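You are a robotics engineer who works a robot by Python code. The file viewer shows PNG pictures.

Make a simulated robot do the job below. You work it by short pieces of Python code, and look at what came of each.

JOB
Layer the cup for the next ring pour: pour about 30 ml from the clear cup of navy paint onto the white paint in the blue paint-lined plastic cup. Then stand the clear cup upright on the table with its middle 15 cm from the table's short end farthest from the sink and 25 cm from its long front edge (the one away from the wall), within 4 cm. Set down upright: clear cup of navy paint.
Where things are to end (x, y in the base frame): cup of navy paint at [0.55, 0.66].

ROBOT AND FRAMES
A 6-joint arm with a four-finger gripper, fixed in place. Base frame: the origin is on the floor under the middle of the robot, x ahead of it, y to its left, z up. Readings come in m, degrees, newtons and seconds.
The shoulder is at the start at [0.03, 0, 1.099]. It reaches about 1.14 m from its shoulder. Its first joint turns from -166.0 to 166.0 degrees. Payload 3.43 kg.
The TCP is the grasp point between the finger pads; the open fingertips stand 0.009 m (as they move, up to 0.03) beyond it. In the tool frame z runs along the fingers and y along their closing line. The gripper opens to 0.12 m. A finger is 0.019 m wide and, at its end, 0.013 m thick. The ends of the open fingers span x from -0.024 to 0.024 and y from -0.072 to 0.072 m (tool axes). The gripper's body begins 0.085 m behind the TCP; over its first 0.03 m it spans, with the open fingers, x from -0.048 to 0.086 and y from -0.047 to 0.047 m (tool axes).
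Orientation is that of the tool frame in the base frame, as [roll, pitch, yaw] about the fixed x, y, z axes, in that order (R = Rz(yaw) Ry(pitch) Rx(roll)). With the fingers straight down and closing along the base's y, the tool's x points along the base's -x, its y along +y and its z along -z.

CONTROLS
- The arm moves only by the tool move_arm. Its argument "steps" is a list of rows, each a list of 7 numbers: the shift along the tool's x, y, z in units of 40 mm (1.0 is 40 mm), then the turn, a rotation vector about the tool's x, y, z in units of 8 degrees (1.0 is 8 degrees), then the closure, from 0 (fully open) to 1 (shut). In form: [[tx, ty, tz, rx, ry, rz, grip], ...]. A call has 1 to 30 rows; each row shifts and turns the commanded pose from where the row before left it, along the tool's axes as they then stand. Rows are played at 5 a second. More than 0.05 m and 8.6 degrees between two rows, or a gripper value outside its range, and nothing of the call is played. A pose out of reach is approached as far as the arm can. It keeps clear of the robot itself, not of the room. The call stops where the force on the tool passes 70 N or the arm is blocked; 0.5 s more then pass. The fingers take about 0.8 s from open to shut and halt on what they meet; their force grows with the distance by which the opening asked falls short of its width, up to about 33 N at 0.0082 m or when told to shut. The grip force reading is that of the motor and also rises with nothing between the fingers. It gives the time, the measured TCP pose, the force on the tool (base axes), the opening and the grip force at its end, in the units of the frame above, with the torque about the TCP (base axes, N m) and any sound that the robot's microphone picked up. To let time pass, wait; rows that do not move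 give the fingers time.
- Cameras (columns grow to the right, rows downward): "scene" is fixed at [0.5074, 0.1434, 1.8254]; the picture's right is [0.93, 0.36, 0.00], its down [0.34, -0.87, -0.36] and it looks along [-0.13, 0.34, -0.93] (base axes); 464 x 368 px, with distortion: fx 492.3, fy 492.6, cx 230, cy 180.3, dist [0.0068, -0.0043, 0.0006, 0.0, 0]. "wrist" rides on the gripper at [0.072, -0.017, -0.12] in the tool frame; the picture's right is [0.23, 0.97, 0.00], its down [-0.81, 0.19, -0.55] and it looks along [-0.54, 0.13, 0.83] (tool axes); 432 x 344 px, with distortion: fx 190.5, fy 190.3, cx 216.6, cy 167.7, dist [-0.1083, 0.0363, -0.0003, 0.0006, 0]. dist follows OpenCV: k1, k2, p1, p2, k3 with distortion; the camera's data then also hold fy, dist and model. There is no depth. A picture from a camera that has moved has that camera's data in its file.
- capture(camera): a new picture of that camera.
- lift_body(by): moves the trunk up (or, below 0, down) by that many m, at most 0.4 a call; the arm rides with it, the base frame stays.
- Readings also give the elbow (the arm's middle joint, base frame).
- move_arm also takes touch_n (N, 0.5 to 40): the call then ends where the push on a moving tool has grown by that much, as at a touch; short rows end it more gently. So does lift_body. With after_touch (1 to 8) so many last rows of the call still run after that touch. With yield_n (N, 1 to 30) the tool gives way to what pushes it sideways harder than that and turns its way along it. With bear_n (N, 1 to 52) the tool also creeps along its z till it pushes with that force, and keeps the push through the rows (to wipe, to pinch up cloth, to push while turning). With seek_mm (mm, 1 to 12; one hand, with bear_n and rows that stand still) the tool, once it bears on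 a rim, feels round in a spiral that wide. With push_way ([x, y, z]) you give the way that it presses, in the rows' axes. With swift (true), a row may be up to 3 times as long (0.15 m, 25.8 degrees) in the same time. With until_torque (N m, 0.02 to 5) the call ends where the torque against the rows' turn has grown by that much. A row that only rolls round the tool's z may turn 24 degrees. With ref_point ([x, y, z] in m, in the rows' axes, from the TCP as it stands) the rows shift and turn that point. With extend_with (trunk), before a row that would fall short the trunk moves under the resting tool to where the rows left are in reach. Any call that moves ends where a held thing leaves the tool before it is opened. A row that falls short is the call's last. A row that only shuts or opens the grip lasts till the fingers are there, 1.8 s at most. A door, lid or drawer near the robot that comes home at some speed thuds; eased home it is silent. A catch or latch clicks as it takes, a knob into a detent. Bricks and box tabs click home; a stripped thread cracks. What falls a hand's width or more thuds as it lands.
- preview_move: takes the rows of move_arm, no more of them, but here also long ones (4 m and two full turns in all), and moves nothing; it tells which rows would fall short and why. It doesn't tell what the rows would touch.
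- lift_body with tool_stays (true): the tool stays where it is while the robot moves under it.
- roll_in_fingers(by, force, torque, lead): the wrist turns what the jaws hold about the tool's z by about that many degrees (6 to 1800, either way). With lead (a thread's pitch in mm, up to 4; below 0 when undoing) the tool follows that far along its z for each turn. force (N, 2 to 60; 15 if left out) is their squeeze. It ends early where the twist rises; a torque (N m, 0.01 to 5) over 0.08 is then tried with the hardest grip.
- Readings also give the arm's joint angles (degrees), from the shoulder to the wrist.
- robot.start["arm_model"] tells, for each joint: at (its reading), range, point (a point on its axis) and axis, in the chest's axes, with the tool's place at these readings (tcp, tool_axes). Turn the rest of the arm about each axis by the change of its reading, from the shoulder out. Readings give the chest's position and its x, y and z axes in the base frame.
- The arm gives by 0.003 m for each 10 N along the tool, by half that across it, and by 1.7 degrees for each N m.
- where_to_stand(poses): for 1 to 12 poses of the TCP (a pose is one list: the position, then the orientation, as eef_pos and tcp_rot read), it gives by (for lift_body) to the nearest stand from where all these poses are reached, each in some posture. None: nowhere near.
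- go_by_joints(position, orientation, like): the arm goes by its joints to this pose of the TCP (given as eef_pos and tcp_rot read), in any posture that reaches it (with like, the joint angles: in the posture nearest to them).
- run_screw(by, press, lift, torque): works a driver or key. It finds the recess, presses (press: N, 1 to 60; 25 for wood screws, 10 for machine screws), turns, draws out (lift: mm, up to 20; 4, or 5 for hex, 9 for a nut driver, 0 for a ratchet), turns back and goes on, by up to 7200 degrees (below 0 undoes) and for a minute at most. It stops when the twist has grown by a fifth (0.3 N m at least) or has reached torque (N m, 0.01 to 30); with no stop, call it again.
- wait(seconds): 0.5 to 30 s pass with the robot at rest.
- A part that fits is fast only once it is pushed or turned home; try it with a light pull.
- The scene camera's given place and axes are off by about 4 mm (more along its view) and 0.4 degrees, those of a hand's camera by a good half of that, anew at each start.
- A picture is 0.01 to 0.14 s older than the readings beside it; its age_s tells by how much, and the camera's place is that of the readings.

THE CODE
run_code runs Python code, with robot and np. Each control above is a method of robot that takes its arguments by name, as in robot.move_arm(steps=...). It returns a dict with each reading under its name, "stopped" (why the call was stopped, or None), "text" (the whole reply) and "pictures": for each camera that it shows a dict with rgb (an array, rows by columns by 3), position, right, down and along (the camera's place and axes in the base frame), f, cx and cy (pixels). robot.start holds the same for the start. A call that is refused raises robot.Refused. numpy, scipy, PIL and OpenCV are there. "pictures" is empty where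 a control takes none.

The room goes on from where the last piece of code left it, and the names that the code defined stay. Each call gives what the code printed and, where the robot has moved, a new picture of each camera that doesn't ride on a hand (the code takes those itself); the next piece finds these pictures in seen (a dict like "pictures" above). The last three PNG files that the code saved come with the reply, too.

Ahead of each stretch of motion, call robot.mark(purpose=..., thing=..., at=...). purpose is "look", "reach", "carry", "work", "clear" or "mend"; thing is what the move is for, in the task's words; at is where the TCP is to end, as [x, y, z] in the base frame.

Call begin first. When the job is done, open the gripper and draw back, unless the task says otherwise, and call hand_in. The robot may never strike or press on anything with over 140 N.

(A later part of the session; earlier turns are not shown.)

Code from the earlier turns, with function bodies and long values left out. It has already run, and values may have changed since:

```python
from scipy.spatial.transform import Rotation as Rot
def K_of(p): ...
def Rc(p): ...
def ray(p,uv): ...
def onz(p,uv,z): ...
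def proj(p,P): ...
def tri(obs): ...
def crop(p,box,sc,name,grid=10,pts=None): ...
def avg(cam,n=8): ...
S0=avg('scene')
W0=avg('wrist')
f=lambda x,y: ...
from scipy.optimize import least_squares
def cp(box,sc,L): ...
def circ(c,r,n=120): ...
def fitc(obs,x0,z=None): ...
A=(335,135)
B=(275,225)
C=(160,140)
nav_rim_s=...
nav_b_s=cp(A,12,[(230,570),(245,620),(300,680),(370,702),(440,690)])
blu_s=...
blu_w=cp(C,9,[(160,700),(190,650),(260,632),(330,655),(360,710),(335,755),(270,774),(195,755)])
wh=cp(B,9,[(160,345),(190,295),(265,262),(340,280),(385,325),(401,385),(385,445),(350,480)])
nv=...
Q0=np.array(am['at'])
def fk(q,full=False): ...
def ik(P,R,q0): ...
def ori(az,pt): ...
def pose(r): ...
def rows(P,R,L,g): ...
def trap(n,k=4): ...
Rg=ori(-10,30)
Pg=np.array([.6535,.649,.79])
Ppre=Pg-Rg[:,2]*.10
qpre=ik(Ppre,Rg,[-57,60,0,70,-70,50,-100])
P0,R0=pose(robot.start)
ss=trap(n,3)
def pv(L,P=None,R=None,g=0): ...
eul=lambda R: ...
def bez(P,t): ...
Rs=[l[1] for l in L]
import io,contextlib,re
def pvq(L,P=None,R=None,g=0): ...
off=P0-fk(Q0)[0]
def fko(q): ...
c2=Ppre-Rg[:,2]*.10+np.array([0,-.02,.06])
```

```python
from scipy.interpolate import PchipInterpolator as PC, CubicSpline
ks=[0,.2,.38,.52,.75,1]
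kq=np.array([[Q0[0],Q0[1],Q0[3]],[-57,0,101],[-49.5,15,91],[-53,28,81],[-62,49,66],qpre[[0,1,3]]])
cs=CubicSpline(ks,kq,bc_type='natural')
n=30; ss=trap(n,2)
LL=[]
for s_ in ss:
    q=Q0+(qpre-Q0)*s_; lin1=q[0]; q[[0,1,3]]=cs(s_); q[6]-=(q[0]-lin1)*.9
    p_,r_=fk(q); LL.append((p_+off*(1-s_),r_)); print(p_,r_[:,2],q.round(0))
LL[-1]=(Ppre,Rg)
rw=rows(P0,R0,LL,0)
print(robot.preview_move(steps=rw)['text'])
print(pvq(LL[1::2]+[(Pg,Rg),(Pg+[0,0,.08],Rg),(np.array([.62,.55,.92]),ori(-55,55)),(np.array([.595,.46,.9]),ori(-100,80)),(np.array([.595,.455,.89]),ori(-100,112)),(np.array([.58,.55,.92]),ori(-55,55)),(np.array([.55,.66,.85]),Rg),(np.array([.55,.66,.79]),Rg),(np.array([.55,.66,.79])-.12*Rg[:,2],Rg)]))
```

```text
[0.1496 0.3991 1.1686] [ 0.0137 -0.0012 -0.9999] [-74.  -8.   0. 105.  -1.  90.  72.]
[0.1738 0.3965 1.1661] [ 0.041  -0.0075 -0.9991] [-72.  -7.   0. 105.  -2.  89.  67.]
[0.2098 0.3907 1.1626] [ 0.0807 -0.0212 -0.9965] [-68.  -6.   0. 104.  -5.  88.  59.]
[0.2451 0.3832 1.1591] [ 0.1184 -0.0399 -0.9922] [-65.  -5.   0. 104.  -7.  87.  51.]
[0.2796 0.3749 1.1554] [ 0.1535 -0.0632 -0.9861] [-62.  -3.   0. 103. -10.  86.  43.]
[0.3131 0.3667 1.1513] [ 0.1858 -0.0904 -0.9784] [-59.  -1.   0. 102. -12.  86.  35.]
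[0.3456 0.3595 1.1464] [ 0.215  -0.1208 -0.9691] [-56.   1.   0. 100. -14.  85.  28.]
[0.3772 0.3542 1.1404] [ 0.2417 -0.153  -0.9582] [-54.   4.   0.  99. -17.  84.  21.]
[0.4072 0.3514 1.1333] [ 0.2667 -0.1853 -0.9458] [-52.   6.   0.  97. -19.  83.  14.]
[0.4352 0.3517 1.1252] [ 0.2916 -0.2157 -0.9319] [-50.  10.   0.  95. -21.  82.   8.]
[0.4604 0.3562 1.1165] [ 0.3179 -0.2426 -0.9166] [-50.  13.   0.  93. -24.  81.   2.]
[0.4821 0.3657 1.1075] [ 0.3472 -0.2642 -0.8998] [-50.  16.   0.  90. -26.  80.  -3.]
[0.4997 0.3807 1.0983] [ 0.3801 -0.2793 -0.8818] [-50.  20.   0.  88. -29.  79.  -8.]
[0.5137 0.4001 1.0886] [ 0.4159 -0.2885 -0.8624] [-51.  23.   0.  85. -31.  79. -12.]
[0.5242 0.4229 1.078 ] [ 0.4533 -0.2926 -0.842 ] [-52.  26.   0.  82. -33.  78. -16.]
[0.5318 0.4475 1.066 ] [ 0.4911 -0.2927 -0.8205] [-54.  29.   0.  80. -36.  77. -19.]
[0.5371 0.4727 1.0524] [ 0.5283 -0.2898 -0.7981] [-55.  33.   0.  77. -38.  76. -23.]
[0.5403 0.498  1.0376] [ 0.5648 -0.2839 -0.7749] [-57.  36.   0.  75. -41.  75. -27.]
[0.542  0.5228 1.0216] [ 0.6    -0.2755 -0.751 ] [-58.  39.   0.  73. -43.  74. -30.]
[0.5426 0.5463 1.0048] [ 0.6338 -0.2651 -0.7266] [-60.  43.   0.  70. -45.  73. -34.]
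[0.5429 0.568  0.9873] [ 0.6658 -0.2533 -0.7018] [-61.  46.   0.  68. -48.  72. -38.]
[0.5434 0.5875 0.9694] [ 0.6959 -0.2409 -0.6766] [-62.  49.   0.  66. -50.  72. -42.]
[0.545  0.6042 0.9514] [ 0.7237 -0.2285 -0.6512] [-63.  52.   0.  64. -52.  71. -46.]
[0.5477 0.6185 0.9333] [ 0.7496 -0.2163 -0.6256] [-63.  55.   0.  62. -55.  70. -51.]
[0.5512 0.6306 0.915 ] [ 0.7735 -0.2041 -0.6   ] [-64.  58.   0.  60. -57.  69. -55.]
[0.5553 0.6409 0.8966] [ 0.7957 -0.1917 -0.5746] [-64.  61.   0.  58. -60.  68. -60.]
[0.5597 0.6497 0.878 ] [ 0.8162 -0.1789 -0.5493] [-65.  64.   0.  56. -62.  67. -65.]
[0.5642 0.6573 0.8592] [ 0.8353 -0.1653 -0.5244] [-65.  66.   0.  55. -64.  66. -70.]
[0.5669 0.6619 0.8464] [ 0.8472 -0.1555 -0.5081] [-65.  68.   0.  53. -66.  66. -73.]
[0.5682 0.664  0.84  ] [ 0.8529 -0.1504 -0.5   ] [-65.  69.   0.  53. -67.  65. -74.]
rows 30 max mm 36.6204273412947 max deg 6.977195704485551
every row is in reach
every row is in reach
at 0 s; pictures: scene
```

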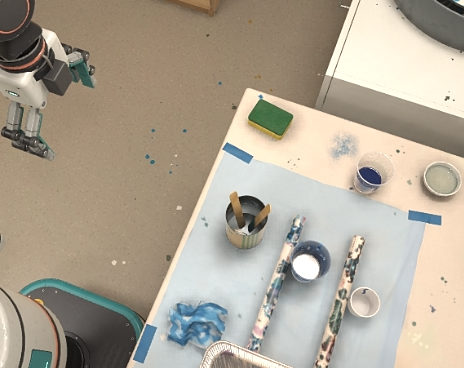

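```python
robot.mark(purpose='reach',thing='clear cup of navy paint',at=Pg.tolist())
r=robot.move_arm(steps=rw); print(r['text'])
W1=avg('wrist'); S1=avg('scene')
crop(W1,(0,0,432,344),3,'a.png',grid=20)
print({k:v for k,v in W1.items() if k!='rgb'})
```

```text
time_s: 7.2
eef_pos: [0.5669, 0.6637, 0.8416]
tcp_rot: [-180.0, -60.1, -10.1]
force: [0.8, 0.6, -0.5]
torque: [-0.02, 0.03, 0.06]
opening: 0.1195
grasp_force: 0.0
joint angles: [-64.8, 71.0, 0.0, 134.1, -59.2, 76.8, -97.5]
elbow: [0.1971, 0.3576, 1.2344]
joints allow a turn about the tool's z of: [270.0, -70.0]
trunk travel left (down, up): [-0.086, 0.454]
chest position: [0.0022, 0.0053, 1.099]
chest axes: [[1.0, 0.0, -0.0022], [0.0, 1.0, -0.0041], [0.0022, 0.0041, 1.0]]
{'position': array([0.5024, 0.6931, 0.965 ]), 'right': array([-0.0562, -0.9781,  0.2004]), 'down': array([-0.9034, -0.0357, -0.4274]), 'along': array([ 0.4253, -0.2051, -0.8815]), 'f': 190.5, 'cx': 216.6, 'cy': 167.7, 'fy': 190.3, 'dist': array([-0.1083,  0.0363, -0.0003,  0.0006,  0.    ]), 'model': 'radial', 'age_s': 0.045}
at 7 s; pictures: scene, a.png
```

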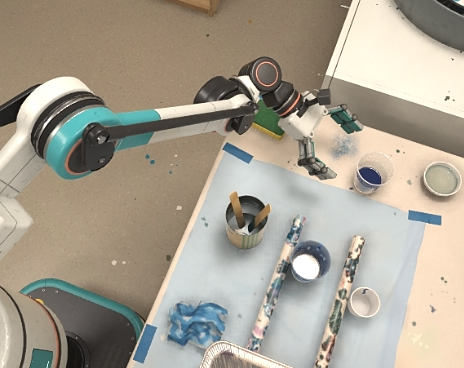

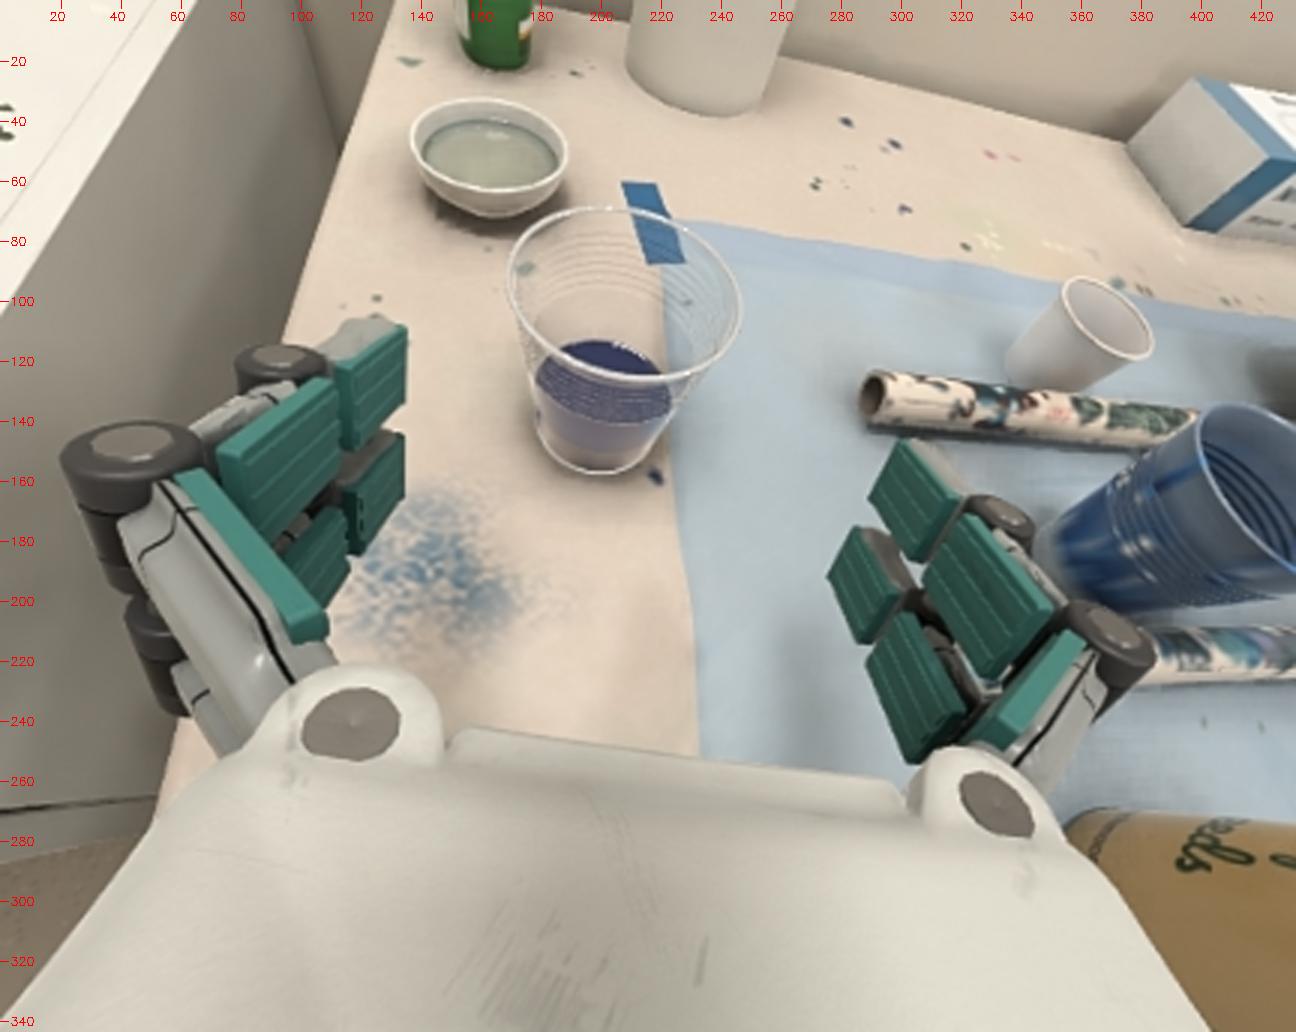

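```python
crop(W1,(160,60,255,165),11,'a.png')
crop(W1,(335,125,432,215),11,'b.png')
r=robot.wait(seconds=3); print(r['text']); print(r['force'],r['torque'])
```

```text
time_s: 10.2
eef_pos: [0.567, 0.6639, 0.8414]
tcp_rot: [-180.0, -60.1, -10.1]
force: [0.3, 0.0, -0.8]
mean force: [-0.15, -0.06, -0.05]
torque: [-0.02, 0.03, 0.0]
opening: 0.1195
grasp_force: 0.0
joint angles: [-64.8, 71.0, 0.0, 134.0, -59.2, 76.8, -97.5]
elbow: [0.1992, 0.355, 1.2364]
trunk travel left (down, up): [-0.086, 0.454]
chest position: [0.0023, 0.0054, 1.099]
chest axes: [[1.0, 0.0, -0.0023], [0.0, 1.0, -0.0042], [0.0023, 0.0042, 1.0]]
[0.3, 0.0, -0.8] [-0.02, 0.03, 0.0]
at 10 s; pictures: scene, a.png, b.png
```

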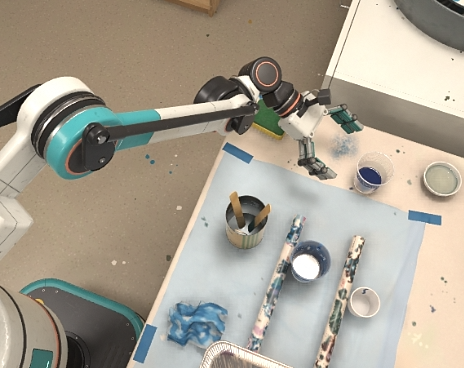

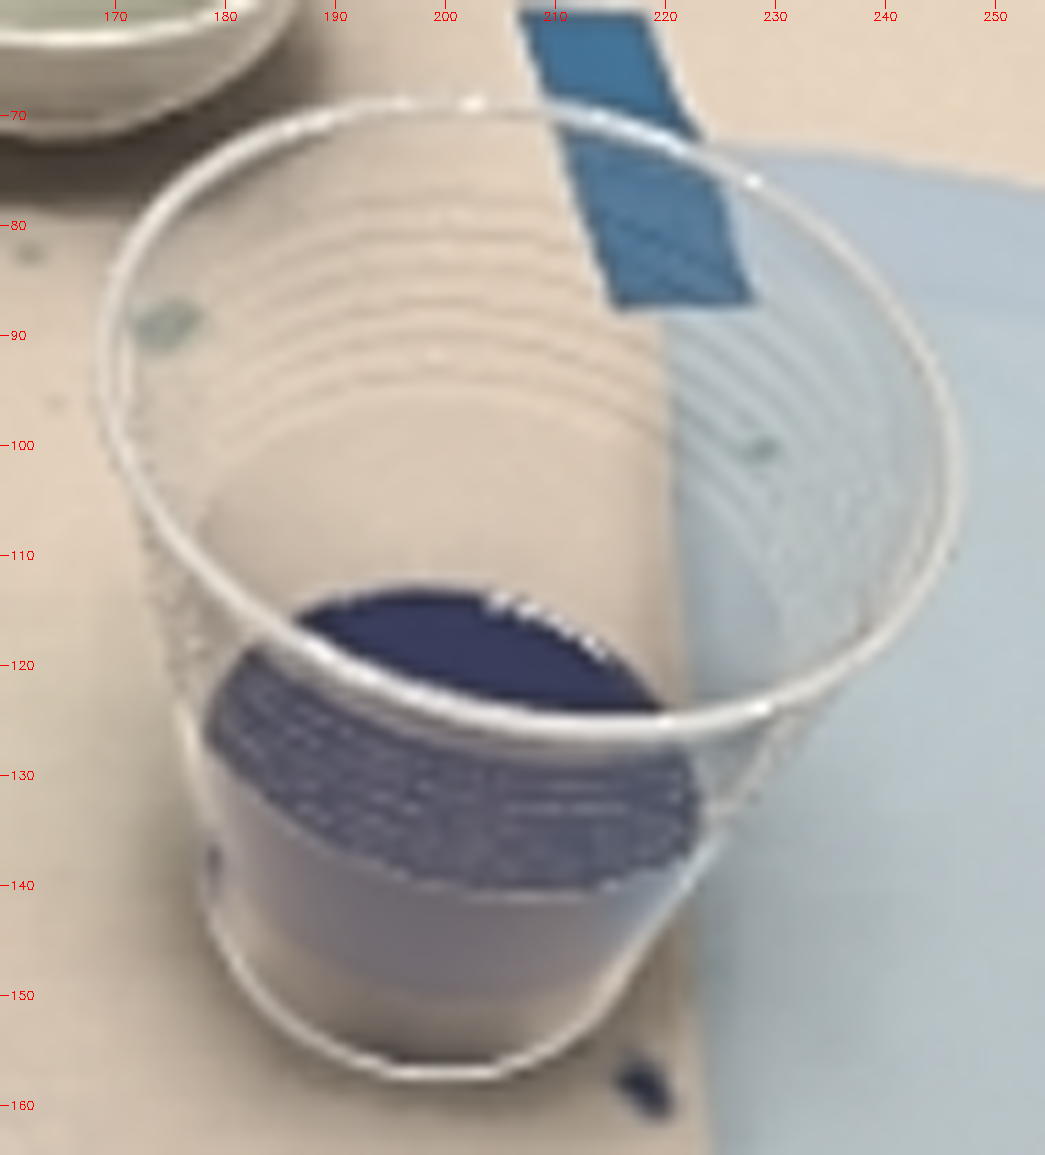

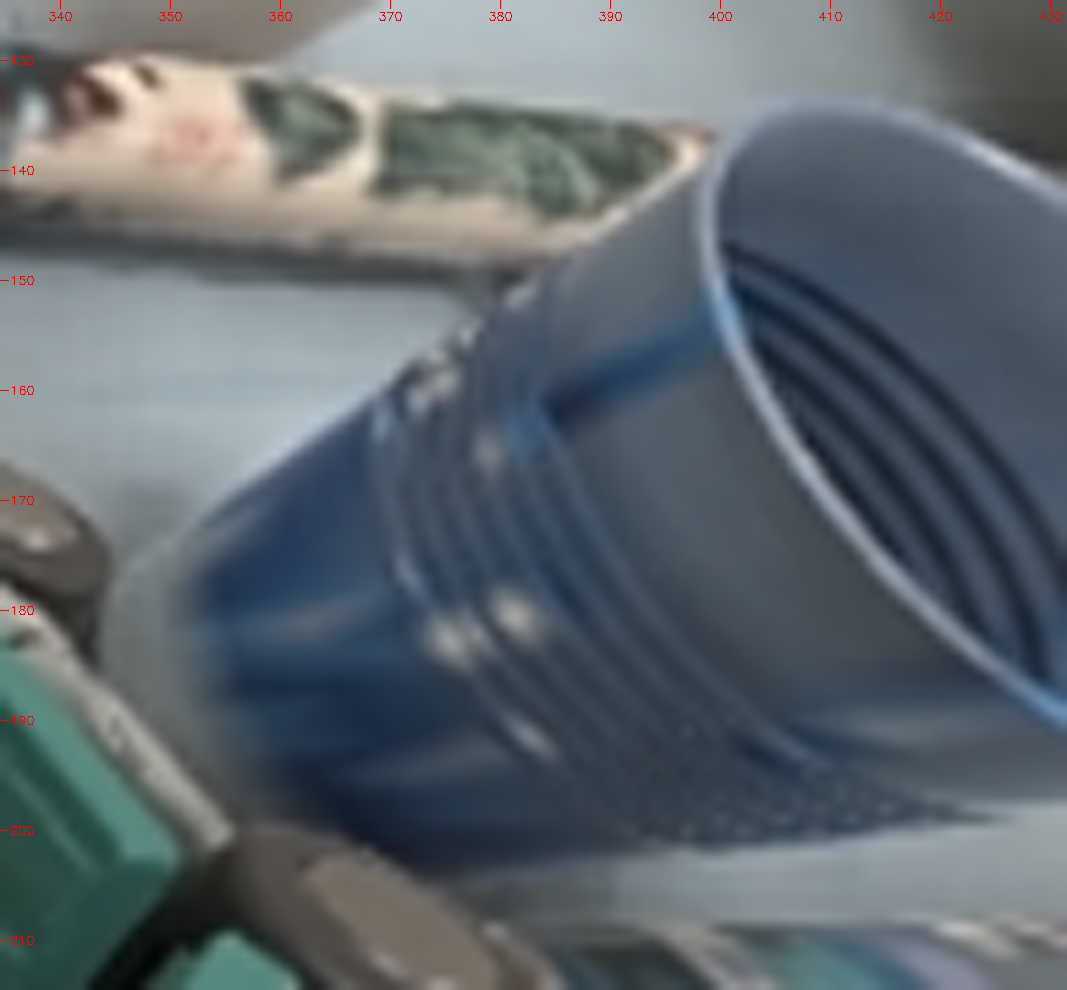

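```python
D=(160,60);E=(335,125)
rim1=cp(D,11,[(108,350),(125,265),(165,200),(230,152),(290,128),(380,106),(472,104),(600,120),(680,146),(753,181),(850,258),(920,355),(955,460),(940,560),(880,640),(760,708),(650,727),(540,722),(420,695),(325,655),(235,600),(165,525),(120,435)])
base1=cp(D,11,[(215,920),(245,985),(300,1038),(370,1067),(440,1075),(510,1064),(570,1035)])
surf1=cp(D,11,[(300,615),(350,597),(420,589),(480,593),(640,683),(690,770),(702,820),(680,858),(620,884),(540,891),(450,884),(370,862),(290,822),(230,768),(207,725),(222,685),(250,650)])
brim1=cp(E,11,[(706,220),(720,160),(760,118),(820,103),(900,117),(985,155),(1050,195),(718,300),(760,400),(820,490),(890,570),(970,645),(1050,708)])
print('rim',fitc([(S0,nav_rim_s),(W1,rim1)],[.655,.65,.83,.04]))
print('blue rim',fitc([(S0,blu_s),(W1,brim1)],[.58,.4,.84,.04]))
print('blue rim',fitc([(S0,blu_s),(W1,brim1),(W0,blu_w)],[.58,.4,.84,.04]))
print('spot',tri([(S0,cp(A,12,[(193,641)])[0]),(W1,cp(D,11,[(645,1087)])[0])]))
print('spot',tri([(S0,cp(A,12,[(890,567)])[0]),(W1,cp(D,11,[(165,325)])[0])]))
print('spot',tri([(S0,cp(A,12,[(755,194)])[0]),(W1,f(377,298))]))
print('tape',tri([(S0,f(1274,653)),(W1,cp(D,11,[(632,160)])[0])]))
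print('spot WW',tri([(W0,cp(C,9,[(743,686)])[0]),(W1,cp(D,11,[(645,1087)])[0])]))
for z in (.738,.740,.742,.744): print('base',z,fitc([(W1,base1)],[.655,.65,.74,.027],z=z)[0])
for z in (.822,.825,.828,.831,.834): print('rim',z,fitc([(W1,rim1)],[.655,.65,.74,.04],z=z)[0])
for z in (.765,.77,.775,.78): print('surf',z,fitc([(W1,surf1)],[.655,.65,.74,.027],z=z))
```

```text
rim (array([0.6599, 0.6612, 0.8184, 0.0422]), array([ 2.5,  3. ,  2.9,  2.7,  1.9,  0.8, -0.8, -2.7, -3.8, -4. , -3.8, -3.4, -2.5, -0.7,  1.2,  1. ,  1.5,  1.9,  1.6,  1.2,  1. ,  0.5,  0.5,
        0.4,  0.3, -0.3, -0.8, -0.8, -0.9, -1.1, -0.8, -0.8, -0.8, -0.6, -0.3,  0.3,  0.5,  0.7]))
blue rim (array([0.5822, 0.4024, 0.8339, 0.0413]), array([ 0.5,  0.1, -0.2, -0.2, -0. , -0.1, -0.1, -0.2, -0.8, -0.3,  0.3,  0.5,  0.3,  0.2,  0.3,  0.4,  0.2, -0.2, -0.4,  0.2,  0.1, -0.2, -0.4,
       -0.4, -0. ]))
blue rim (array([0.5824, 0.4032, 0.8342, 0.0411]), array([ 0.9,  0.2, -0.3, -0.5, -0.3, -0.3, -0.2, -0.1, -0.4,  0.2,  0.8,  1. ,  0.2,  0. ,  0.1,  0.2,  0.1, -0.2, -0.5,  0.2,  0.1, -0.1, -0.3,
       -0.3,  0.2, -1.4, -2. , -1. , -0.3,  0.5,  1.1,  1. ,  0.4]))
spot (array([0.6304, 0.6323, 0.7243]), [array([ 1.5, -0.4]), array([1.2, 2.2])])
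spot (array([0.7542, 0.6982, 0.7309]), [array([ 1.9, -1.8]), array([2.7, 2.6])])
spot (array([0.7059, 0.7624, 0.7476]), [array([ 2.1, -3.1]), array([5.7, 3.6])])
tape (array([0.8092, 0.6235, 0.7295]), [array([ 1.6, -1.2]), array([1.6, 1.9])])
spot WW (array([0.6336, 0.6334, 0.7318]), [array([ 0.5, -0.7]), array([ 1.4, -2.2])])
base 0.738 [0.6537 0.665  1.923  0.0272]
base 0.74 [0.6525 0.6652 0.74   0.0271]
base 0.742 [0.6513 0.6654 0.6313 0.027 ]
base 0.744 [0.6496 0.6658 0.74   0.0264]
rim 0.822 [ 0.6571  0.6632 -0.4478  0.0413]
rim 0.825 [0.6538 0.6638 0.7406 0.0404]
rim 0.828 [0.6506 0.6644 0.7354 0.0396]
rim 0.831 [0.6473 0.665  0.74   0.0387]
rim 0.834 [0.6441 0.6657 0.7031 0.0378]
surf 0.765 (array([0.6585, 0.6631, 1.9231, 0.0264]), array([-0.5, -1.5, -2.2, -2.2, -1.4,  0.9,  2.8,  2.6,  0.3, -2.2, -3.2, -2.8, -1. ,  1.6,  3.1,  2.1,  0.9]))
surf 0.77 (array([0.6546, 0.6639, 1.9236, 0.0258]), array([-0.5, -1.5, -2.2, -2.2, -1.4,  0.9,  2.8,  2.6,  0.3, -2.2, -3.2, -2.8, -1. ,  1.6,  3.1,  2.1,  0.9]))
surf 0.775 (array([0.6507, 0.6646, 0.74  , 0.0251]), array([-0.5, -1.5, -2.2, -2.2, -1.4,  0.9,  2.8,  2.6,  0.3, -2.2, -3.2, -2.8, -1. ,  1.6,  3.1,  2.1,  0.9]))
surf 0.78 (array([0.6468, 0.6654, 1.9231, 0.0245]), array([-0.5, -1.5, -2.2, -2.2, -1.4,  0.9,  2.8,  2.6,  0.3, -2.2, -3.2, -2.8, -1. ,  1.6,  3.1,  2.1,  0.9]))
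at 10 s; pictures: none, as the robot has not moved
```

```python
W1=avg('wrist')
crop(S0,(310,120,464,368),5,'a.png',grid=20)
crop(W1,(90,10,432,200),4,'b.png',grid=20)
crop(W0,(30,10,400,260),4,'c.png',grid=20)
```

```text
at 10 s; pictures: a.png, b.png, c.png
```

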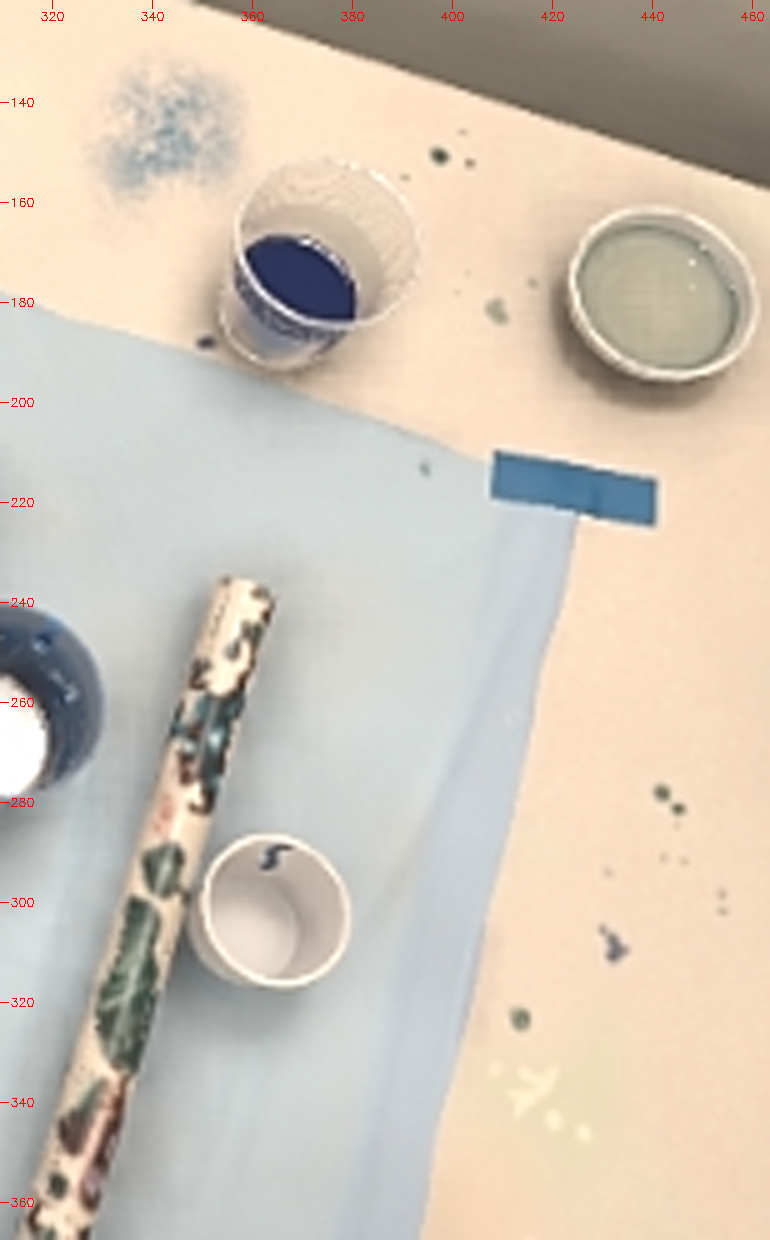

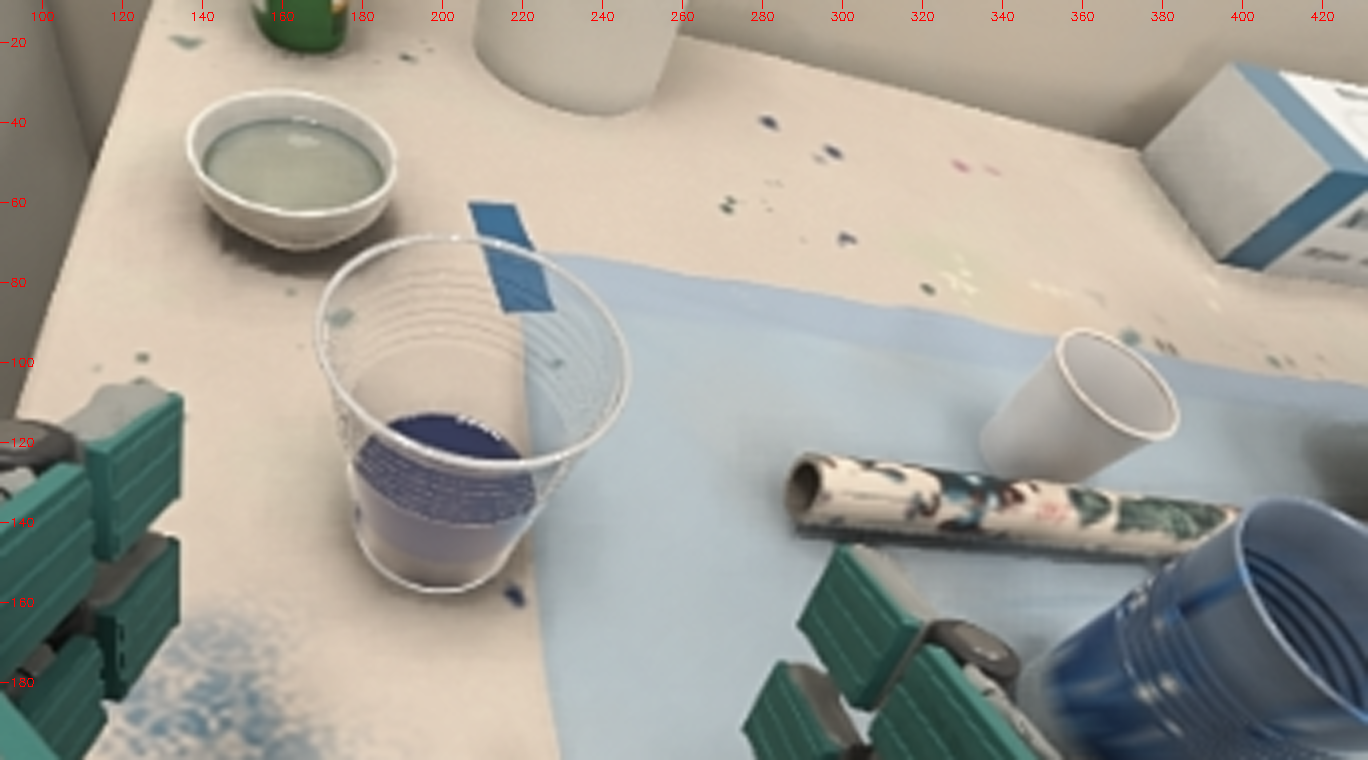

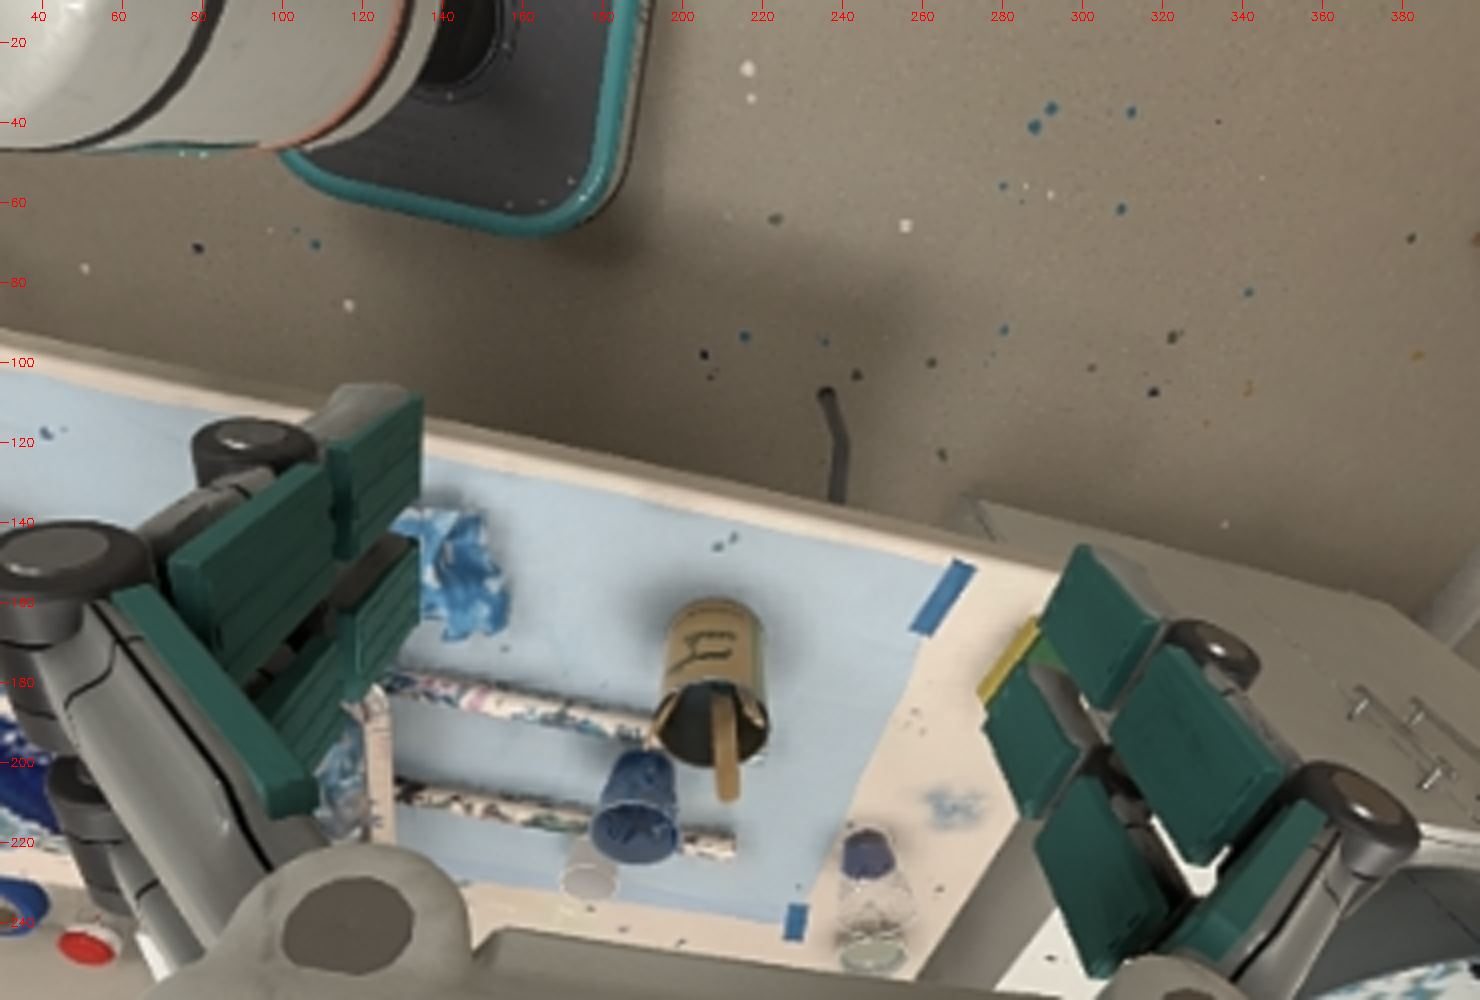

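```python
a_=lambda x,y:cp((310,120),5,[(x,y)])[0]; b_=lambda x,y:cp((90,10),4,[(x,y)])[0]; c_=lambda x,y:cp((30,10),4,[(x,y)])[0]; d_=lambda x,y:cp(C,9,[(x,y)])[0]
cams=dict(S0=S0,W0=W0,W1=W1)
T=[dict(S0=a_(206,342),W1=b_(514.5,595),W0=d_(743,686)),dict(S0=a_(497,311),W1=b_(341,318)),dict(S0=a_(470,163),W1=b_(142.5,357.5)),
dict(S0=a_(440,156),W0=d_(945,830)),dict(S0=a_(425,468),W1=b_(557,363),W0=d_(627,825)),dict(S0=a_(520,1019),W1=b_(927.5,289),W0=d_(159,875)),
dict(S0=a_(615,948),W1=b_(848,239),W0=d_(232,921)),dict(S0=a_(662,793),W1=b_(726,208)),dict(S0=a_(533,283),W1=b_(290.5,292)),
dict(S0=a_(494,450),W1=b_(503,313)),dict(S0=a_(490,497),W1=b_(555,311)),dict(S0=a_(658,479),W1=b_(468,202)),dict(S0=a_(656,526),W1=b_(515,203)),
dict(S0=f(683,427),W0=d_(1028,108)),dict(S0=f(668,449),W0=d_(979,86)),dict(S0=f(760,470),W0=d_(922,265)),dict(S0=f(749,491),W0=d_(875,247)),dict(S0=f(618,674),W0=d_(445,61))]
F=[dict(S0=f(537,624),W0=c_(905.5,226)),dict(S0=f(342,788),W0=c_(748,68)),dict(S0=f(442,470),W0=c_(1051.5,108.5)),dict(S0=f(457,486),W0=c_(1034.5,127)),dict(S0=f(553,392),W0=c_(1121,209)),dict(S0=f(660,250),W0=c_(1248.5,292.5)),dict(S0=f(623,106),W0=c_(1411,238)),dict(S0=f(750,65),W0=c_(1418,355.5)),dict(S0=f(505,773),W0=c_(775,219))]
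def adj(p,e):
    q=dict(p); R=Rc(p); R=Rot.from_matrix(R).as_matrix(); q['position']=np.array(p['position'])+R@e[:3]; R2=R@Rot.from_rotvec(e[3:6]).as_matrix(); q['right'],q['down'],q['along']=R2.T; return q
def bundle(T,F,cams):
    def res(x):
        cc={k:adj(v,x[:6] if k[0]=='S' else x[6:12]) for k,v in cams.items()}
        o=[x[:3]/[.003,.003,.006],x[3:6]/np.radians(.3),x[6:9]/.002,x[9:12]/np.radians(.2)]
        for i,t in enumerate(T+F):
            P=[*x[13+2*i:15+2*i],x[12] if i<len(T) else 0]
            for k,uv in t.items(): o.append((proj(cc[k],P)[0]-uv)/.3)
        return np.concatenate(o)
    x0=np.r_[np.zeros(12),.74,np.concatenate([onz(cams[list(t)[0]],t[list(t)[0]],.74 if i<len(T) else 0)[:2] for i,t in enumerate(T+F)])]
    r=least_squares(res,x0,x_scale=.001); sd=np.sqrt(np.diag(np.linalg.inv(r.jac.T@r.jac)))
    print(r.x[:13],'\n',sd[:13],'rms',np.sqrt(np.mean(r.fun[12:]**2)),np.abs(r.fun).max()); return r.x
X=bundle(T,F,cams); eS,eW,ZT=X[:6],X[6:12],X[12]
S0a,W1a=adj(S0,eS),adj(W1,eW)
print('rim',fitc([(S0a,nav_rim_s),(W1a,rim1)],[.655,.65,.83,.04]))
print('blue rim',fitc([(S0a,blu_s),(W1a,brim1)],[.58,.4,.84,.04]))
print('base',fitc([(W1a,base1)],[.655,.65,.74,.027],z=ZT+.001))
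print('base',fitc([(W1a,base1),(S0a,nav_b_s)],[.655,.65,.74,.027]))
for n,uv in dict(corner=f(742,262),edge=f(1390,468),front=f(382,1100),front2=f(600,600)).items(): print(n,onz(S0a,uv,ZT))
```

```text
[-0.0031 -0.0036  0.0088  0.0062  0.007   0.0023  0.0009  0.0002  0.0012  0.0014  0.0065 -0.0019  0.7398] 
 [0.0019 0.0019 0.0028 0.0017 0.0015 0.0023 0.001  0.001  0.0017 0.0015 0.0017 0.0023 0.0017] rms 0.4320448610064019 1.869742279939309
rim (array([0.6535, 0.6617, 0.8251, 0.0402]), array([-0. ,  0. ,  0. ,  0.1,  0. , -0. , -0.2, -0.1,  0.1,  0.3,  0.1, -0.1, -0.1,  0.1, -0.3, -0.3,  0. ,  0.4,  0.2, -0.1, -0.1, -0.3, -0.1,
        0.1,  0.2, -0.1, -0.3,  0.1,  0.2,  0.1,  0.2,  0. , -0.2, -0.2, -0.1,  0.3,  0.1, -0.2]))
blue rim (array([0.5795, 0.4116, 0.8399, 0.0403]), array([ 0.3, -0.1, -0.2,  0.1,  0.5,  0.7,  0.7,  0.5, -0.3, -0. ,  0.3,  0.4,  0. , -0.3, -0.3, -0.1, -0.1, -0.4, -0.6,  0.2,  0.2, -0.1, -0.4,
       -0.4, -0.1]))
base (array([0.6521, 0.6627, 0.74  , 0.0268]), array([-0.1,  0. ,  0.2, -0. , -0.1, -0.1,  0.1]))
base (array([0.6544, 0.6622, 0.7374, 0.0273]), array([-0.1,  0. ,  0.2, -0. , -0.1, -0.1,  0.1,  0. , -0. ,  0.1, -0. , -0.1]))
corner [0.304  0.8057 0.7398]
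edge [0.8561 0.8125 0.7398]
front [0.3043 0.0933 0.7398]
front2 [0.3064 0.4807 0.7398]
at 10 s; pictures: none, as the robot has not moved
```

```python
CN=np.array([.6533,.6620]); CB=np.array([.5795,.4116])
def fitlev(obs,c,x0):
    def res(x): return np.array([np.linalg.norm(onz(p,uv,x[0])[:2]-c)-x[1] for p,L in obs for uv in L])*1000
    r=least_squares(res,x0,x_scale=.001); return r.x,r.fun.round(1)
far=[surf1[i] for i in (0,1,2,3,4,5,6,14,15,16)]
print(fitlev([(W1a,far)],CN,[.77,.028]))
print(fitc([(W1a,far),(S0a,nv[:7])],[.653,.66,.77,.028]))
print('scene',fitlev([(S0a,nv[:7])],CN,[.77,.028]))
print('coat',fitlev([(W1a,surf1[7:14]+cp(D,11,[(440,395),(205,510)]))],CN,[.79,.03]))
print('white',fitlev([(S0a,wh)],CB,[.77,.028]))
bb=cp(B,9,[(160,450),(200,497),(265,520),(320,508)])
print('bluebase',fitlev([(S0a,bb)],CB,[.74,.028]))
pts=np.vstack([proj(W1a,circ([*CN,z],.027+(z-.74)/.085*.012,90)) for z in (.74,.768,.79,.825)])
crop(W1,(160,60,255,165),11,'a.png',pts=pts)
```

```text
(array([0.7624, 0.0299]), array([-0. , -0.1, -0.1,  0.2, -0.1,  0.1,  0.8, -0.5, -0.1, -0.1]))
(array([0.6544, 0.6614, 0.7606, 0.0303]), array([ 0.2,  0.1,  0. ,  0.2, -0.2, -0.2,  0.2, -0.1,  0.2,  0.2, -0.1,  0.2,  0.3, -0.5, -0.7, -0.1,  0. ]))
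scene (array([0.7573, 0.0308]), array([-1.5, -0.3,  0.6, -0.6, -0.7,  1.1,  1.2]))
coat (array([0.7904, 0.0339]), array([ 0.3,  0.5, -0.1, -0.3, -0.2,  0.1, -0. ,  0.5, -0.9]))
white (array([0.7739, 0.0288]), array([-0.9, -1.6, -1.5, -0.2,  0.8,  1.2,  1.3,  0.9]))
bluebase (array([0.7592, 0.0309]), array([-0.8,  0.3,  0.7, -0.1]))
at 10 s; pictures: a.png
```

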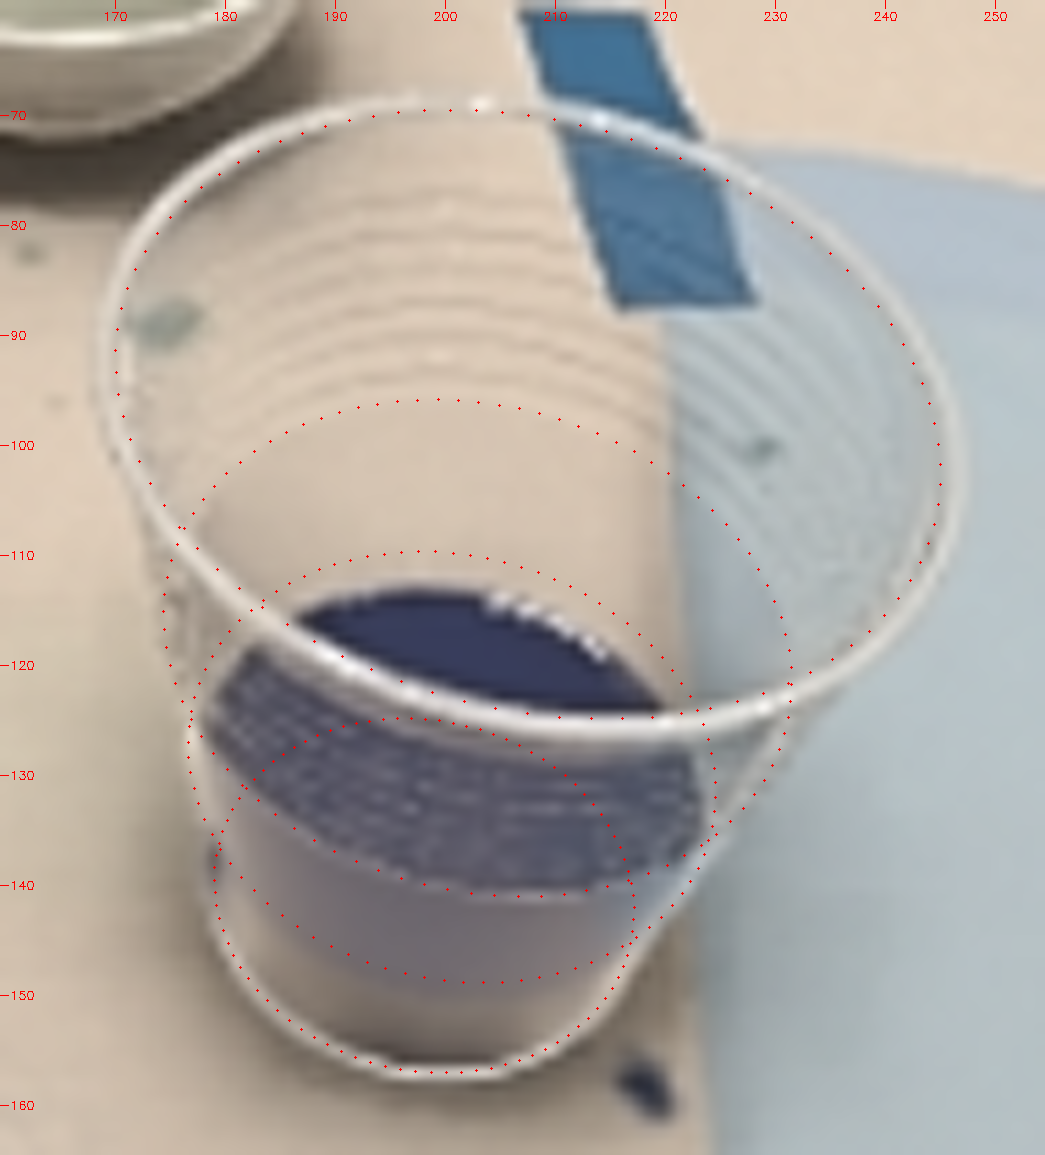

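```python
Pc,Rcur=pose(r)
def totool(p,P,R):
    q=dict(p); q['position']=R.T@(np.array(p['position'])-P)
    for k in('right','down','along'): q[k]=R.T@np.array(p[k])
    return q
WT=totool(W1a,Pc,Rcur); print(WT['position'])
def ony(uv,y):
    d=ray(WT,uv); o=WT['position']; return o+d*(y-o[1])/d[1]
for uv in [(405,325),(405,372),(345,372),(355,447),(330,380),(338,455),(235,450),(250,538),(405,435),(405,495)]: print('L',ony(f(*uv),-.06))
for uv in [(900,440),(868,495),(958,500),(920,560),(858,528),(828,575),(868,642)]: print('R',ony(f(*uv),.06))
```

```text
[ 0.0722 -0.0165 -0.1201]
L [ 0.0265 -0.06    0.0025]
L [ 0.0152 -0.06    0.0032]
L [ 0.0268 -0.06   -0.0268]
L [ 0.01  -0.06  -0.024]
L [ 0.0275 -0.06   -0.0324]
L [ 0.0122 -0.06   -0.0311]
L [ 0.0284 -0.06   -0.0587]
L [ 0.0142 -0.06   -0.0589]
L [-0.0017 -0.06    0.0039]
L [-0.0198 -0.06    0.0042]
R [0.0249 0.06   0.0059]
R [0.0071 0.06   0.0073]
R [ 0.0268  0.06   -0.0247]
R [ 0.0105  0.06   -0.0245]
R [-0.0017  0.06    0.0039]
R [-0.0207  0.06    0.0061]
R [-0.0158  0.06   -0.0248]
at 10 s; pictures: none, as the robot has not moved
```

```python
from scipy.spatial.transform import Slerp
def slerp(Ra,Rb,t): return Ra@Rot.from_rotvec(Rot.from_matrix(Ra.T@Rb).as_rotvec()*t).as_matrix()
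Rg=ori(-10,25); Pg=np.array([*CN,.780])-.011*Rg[:,2]
Pc,Rcur=pose(r)
ts=trap(8,2)
L=[(Pc+(Pg-Pc)*t,slerp(Rcur,Rg,t)) for t in ts]
robot.mark(purpose='reach',thing='clear cup of navy paint',at=Pg.tolist())
r=robot.move_arm(steps=rows(Pc,Rcur,L,[0,0,.04,.08,.12,.16,.2,.2])); print(r['text'],Pg)
W2=avg('wrist'); W2a=adj(W2,eW)
rin=lambda h:.0268+h*.141
pts=np.vstack([proj(W2a,circ([*CN,z],rr,60)) for z,rr in ((.7624,.03),(.8251,.0402))])
crop(W2,(0,0,432,344),3,'a.png',grid=20,pts=pts)
crop(W2,(120,55,300,215),6,'b.png')
```

```text
rows 8 max mm 15.872963036440904 max deg 0.8168366133439173
time_s: 12.4
eef_pos: [0.6435, 0.661, 0.7858]
tcp_rot: [179.9, -64.5, -9.9]
force: [0.6, -0.2, -0.3]
torque: [0.0, 0.01, 0.0]
opening: 0.0955
grasp_force: 0.1
joint angles: [-60.4, 83.0, 0.0, 131.5, -63.3, 72.3, -98.5]
elbow: [0.2335, 0.3615, 1.154]
joints allow a turn about the tool's z of: [0.0, 0.0]
trunk travel left (down, up): [-0.086, 0.454]
chest position: [0.0027, 0.0054, 1.099]
chest axes: [[1.0, 0.0, -0.0026], [0.0, 1.0, -0.0042], [0.0026, 0.0042, 1.0]] [0.6435 0.6637 0.7846]
at 12 s; pictures: scene, a.png, b.png
```

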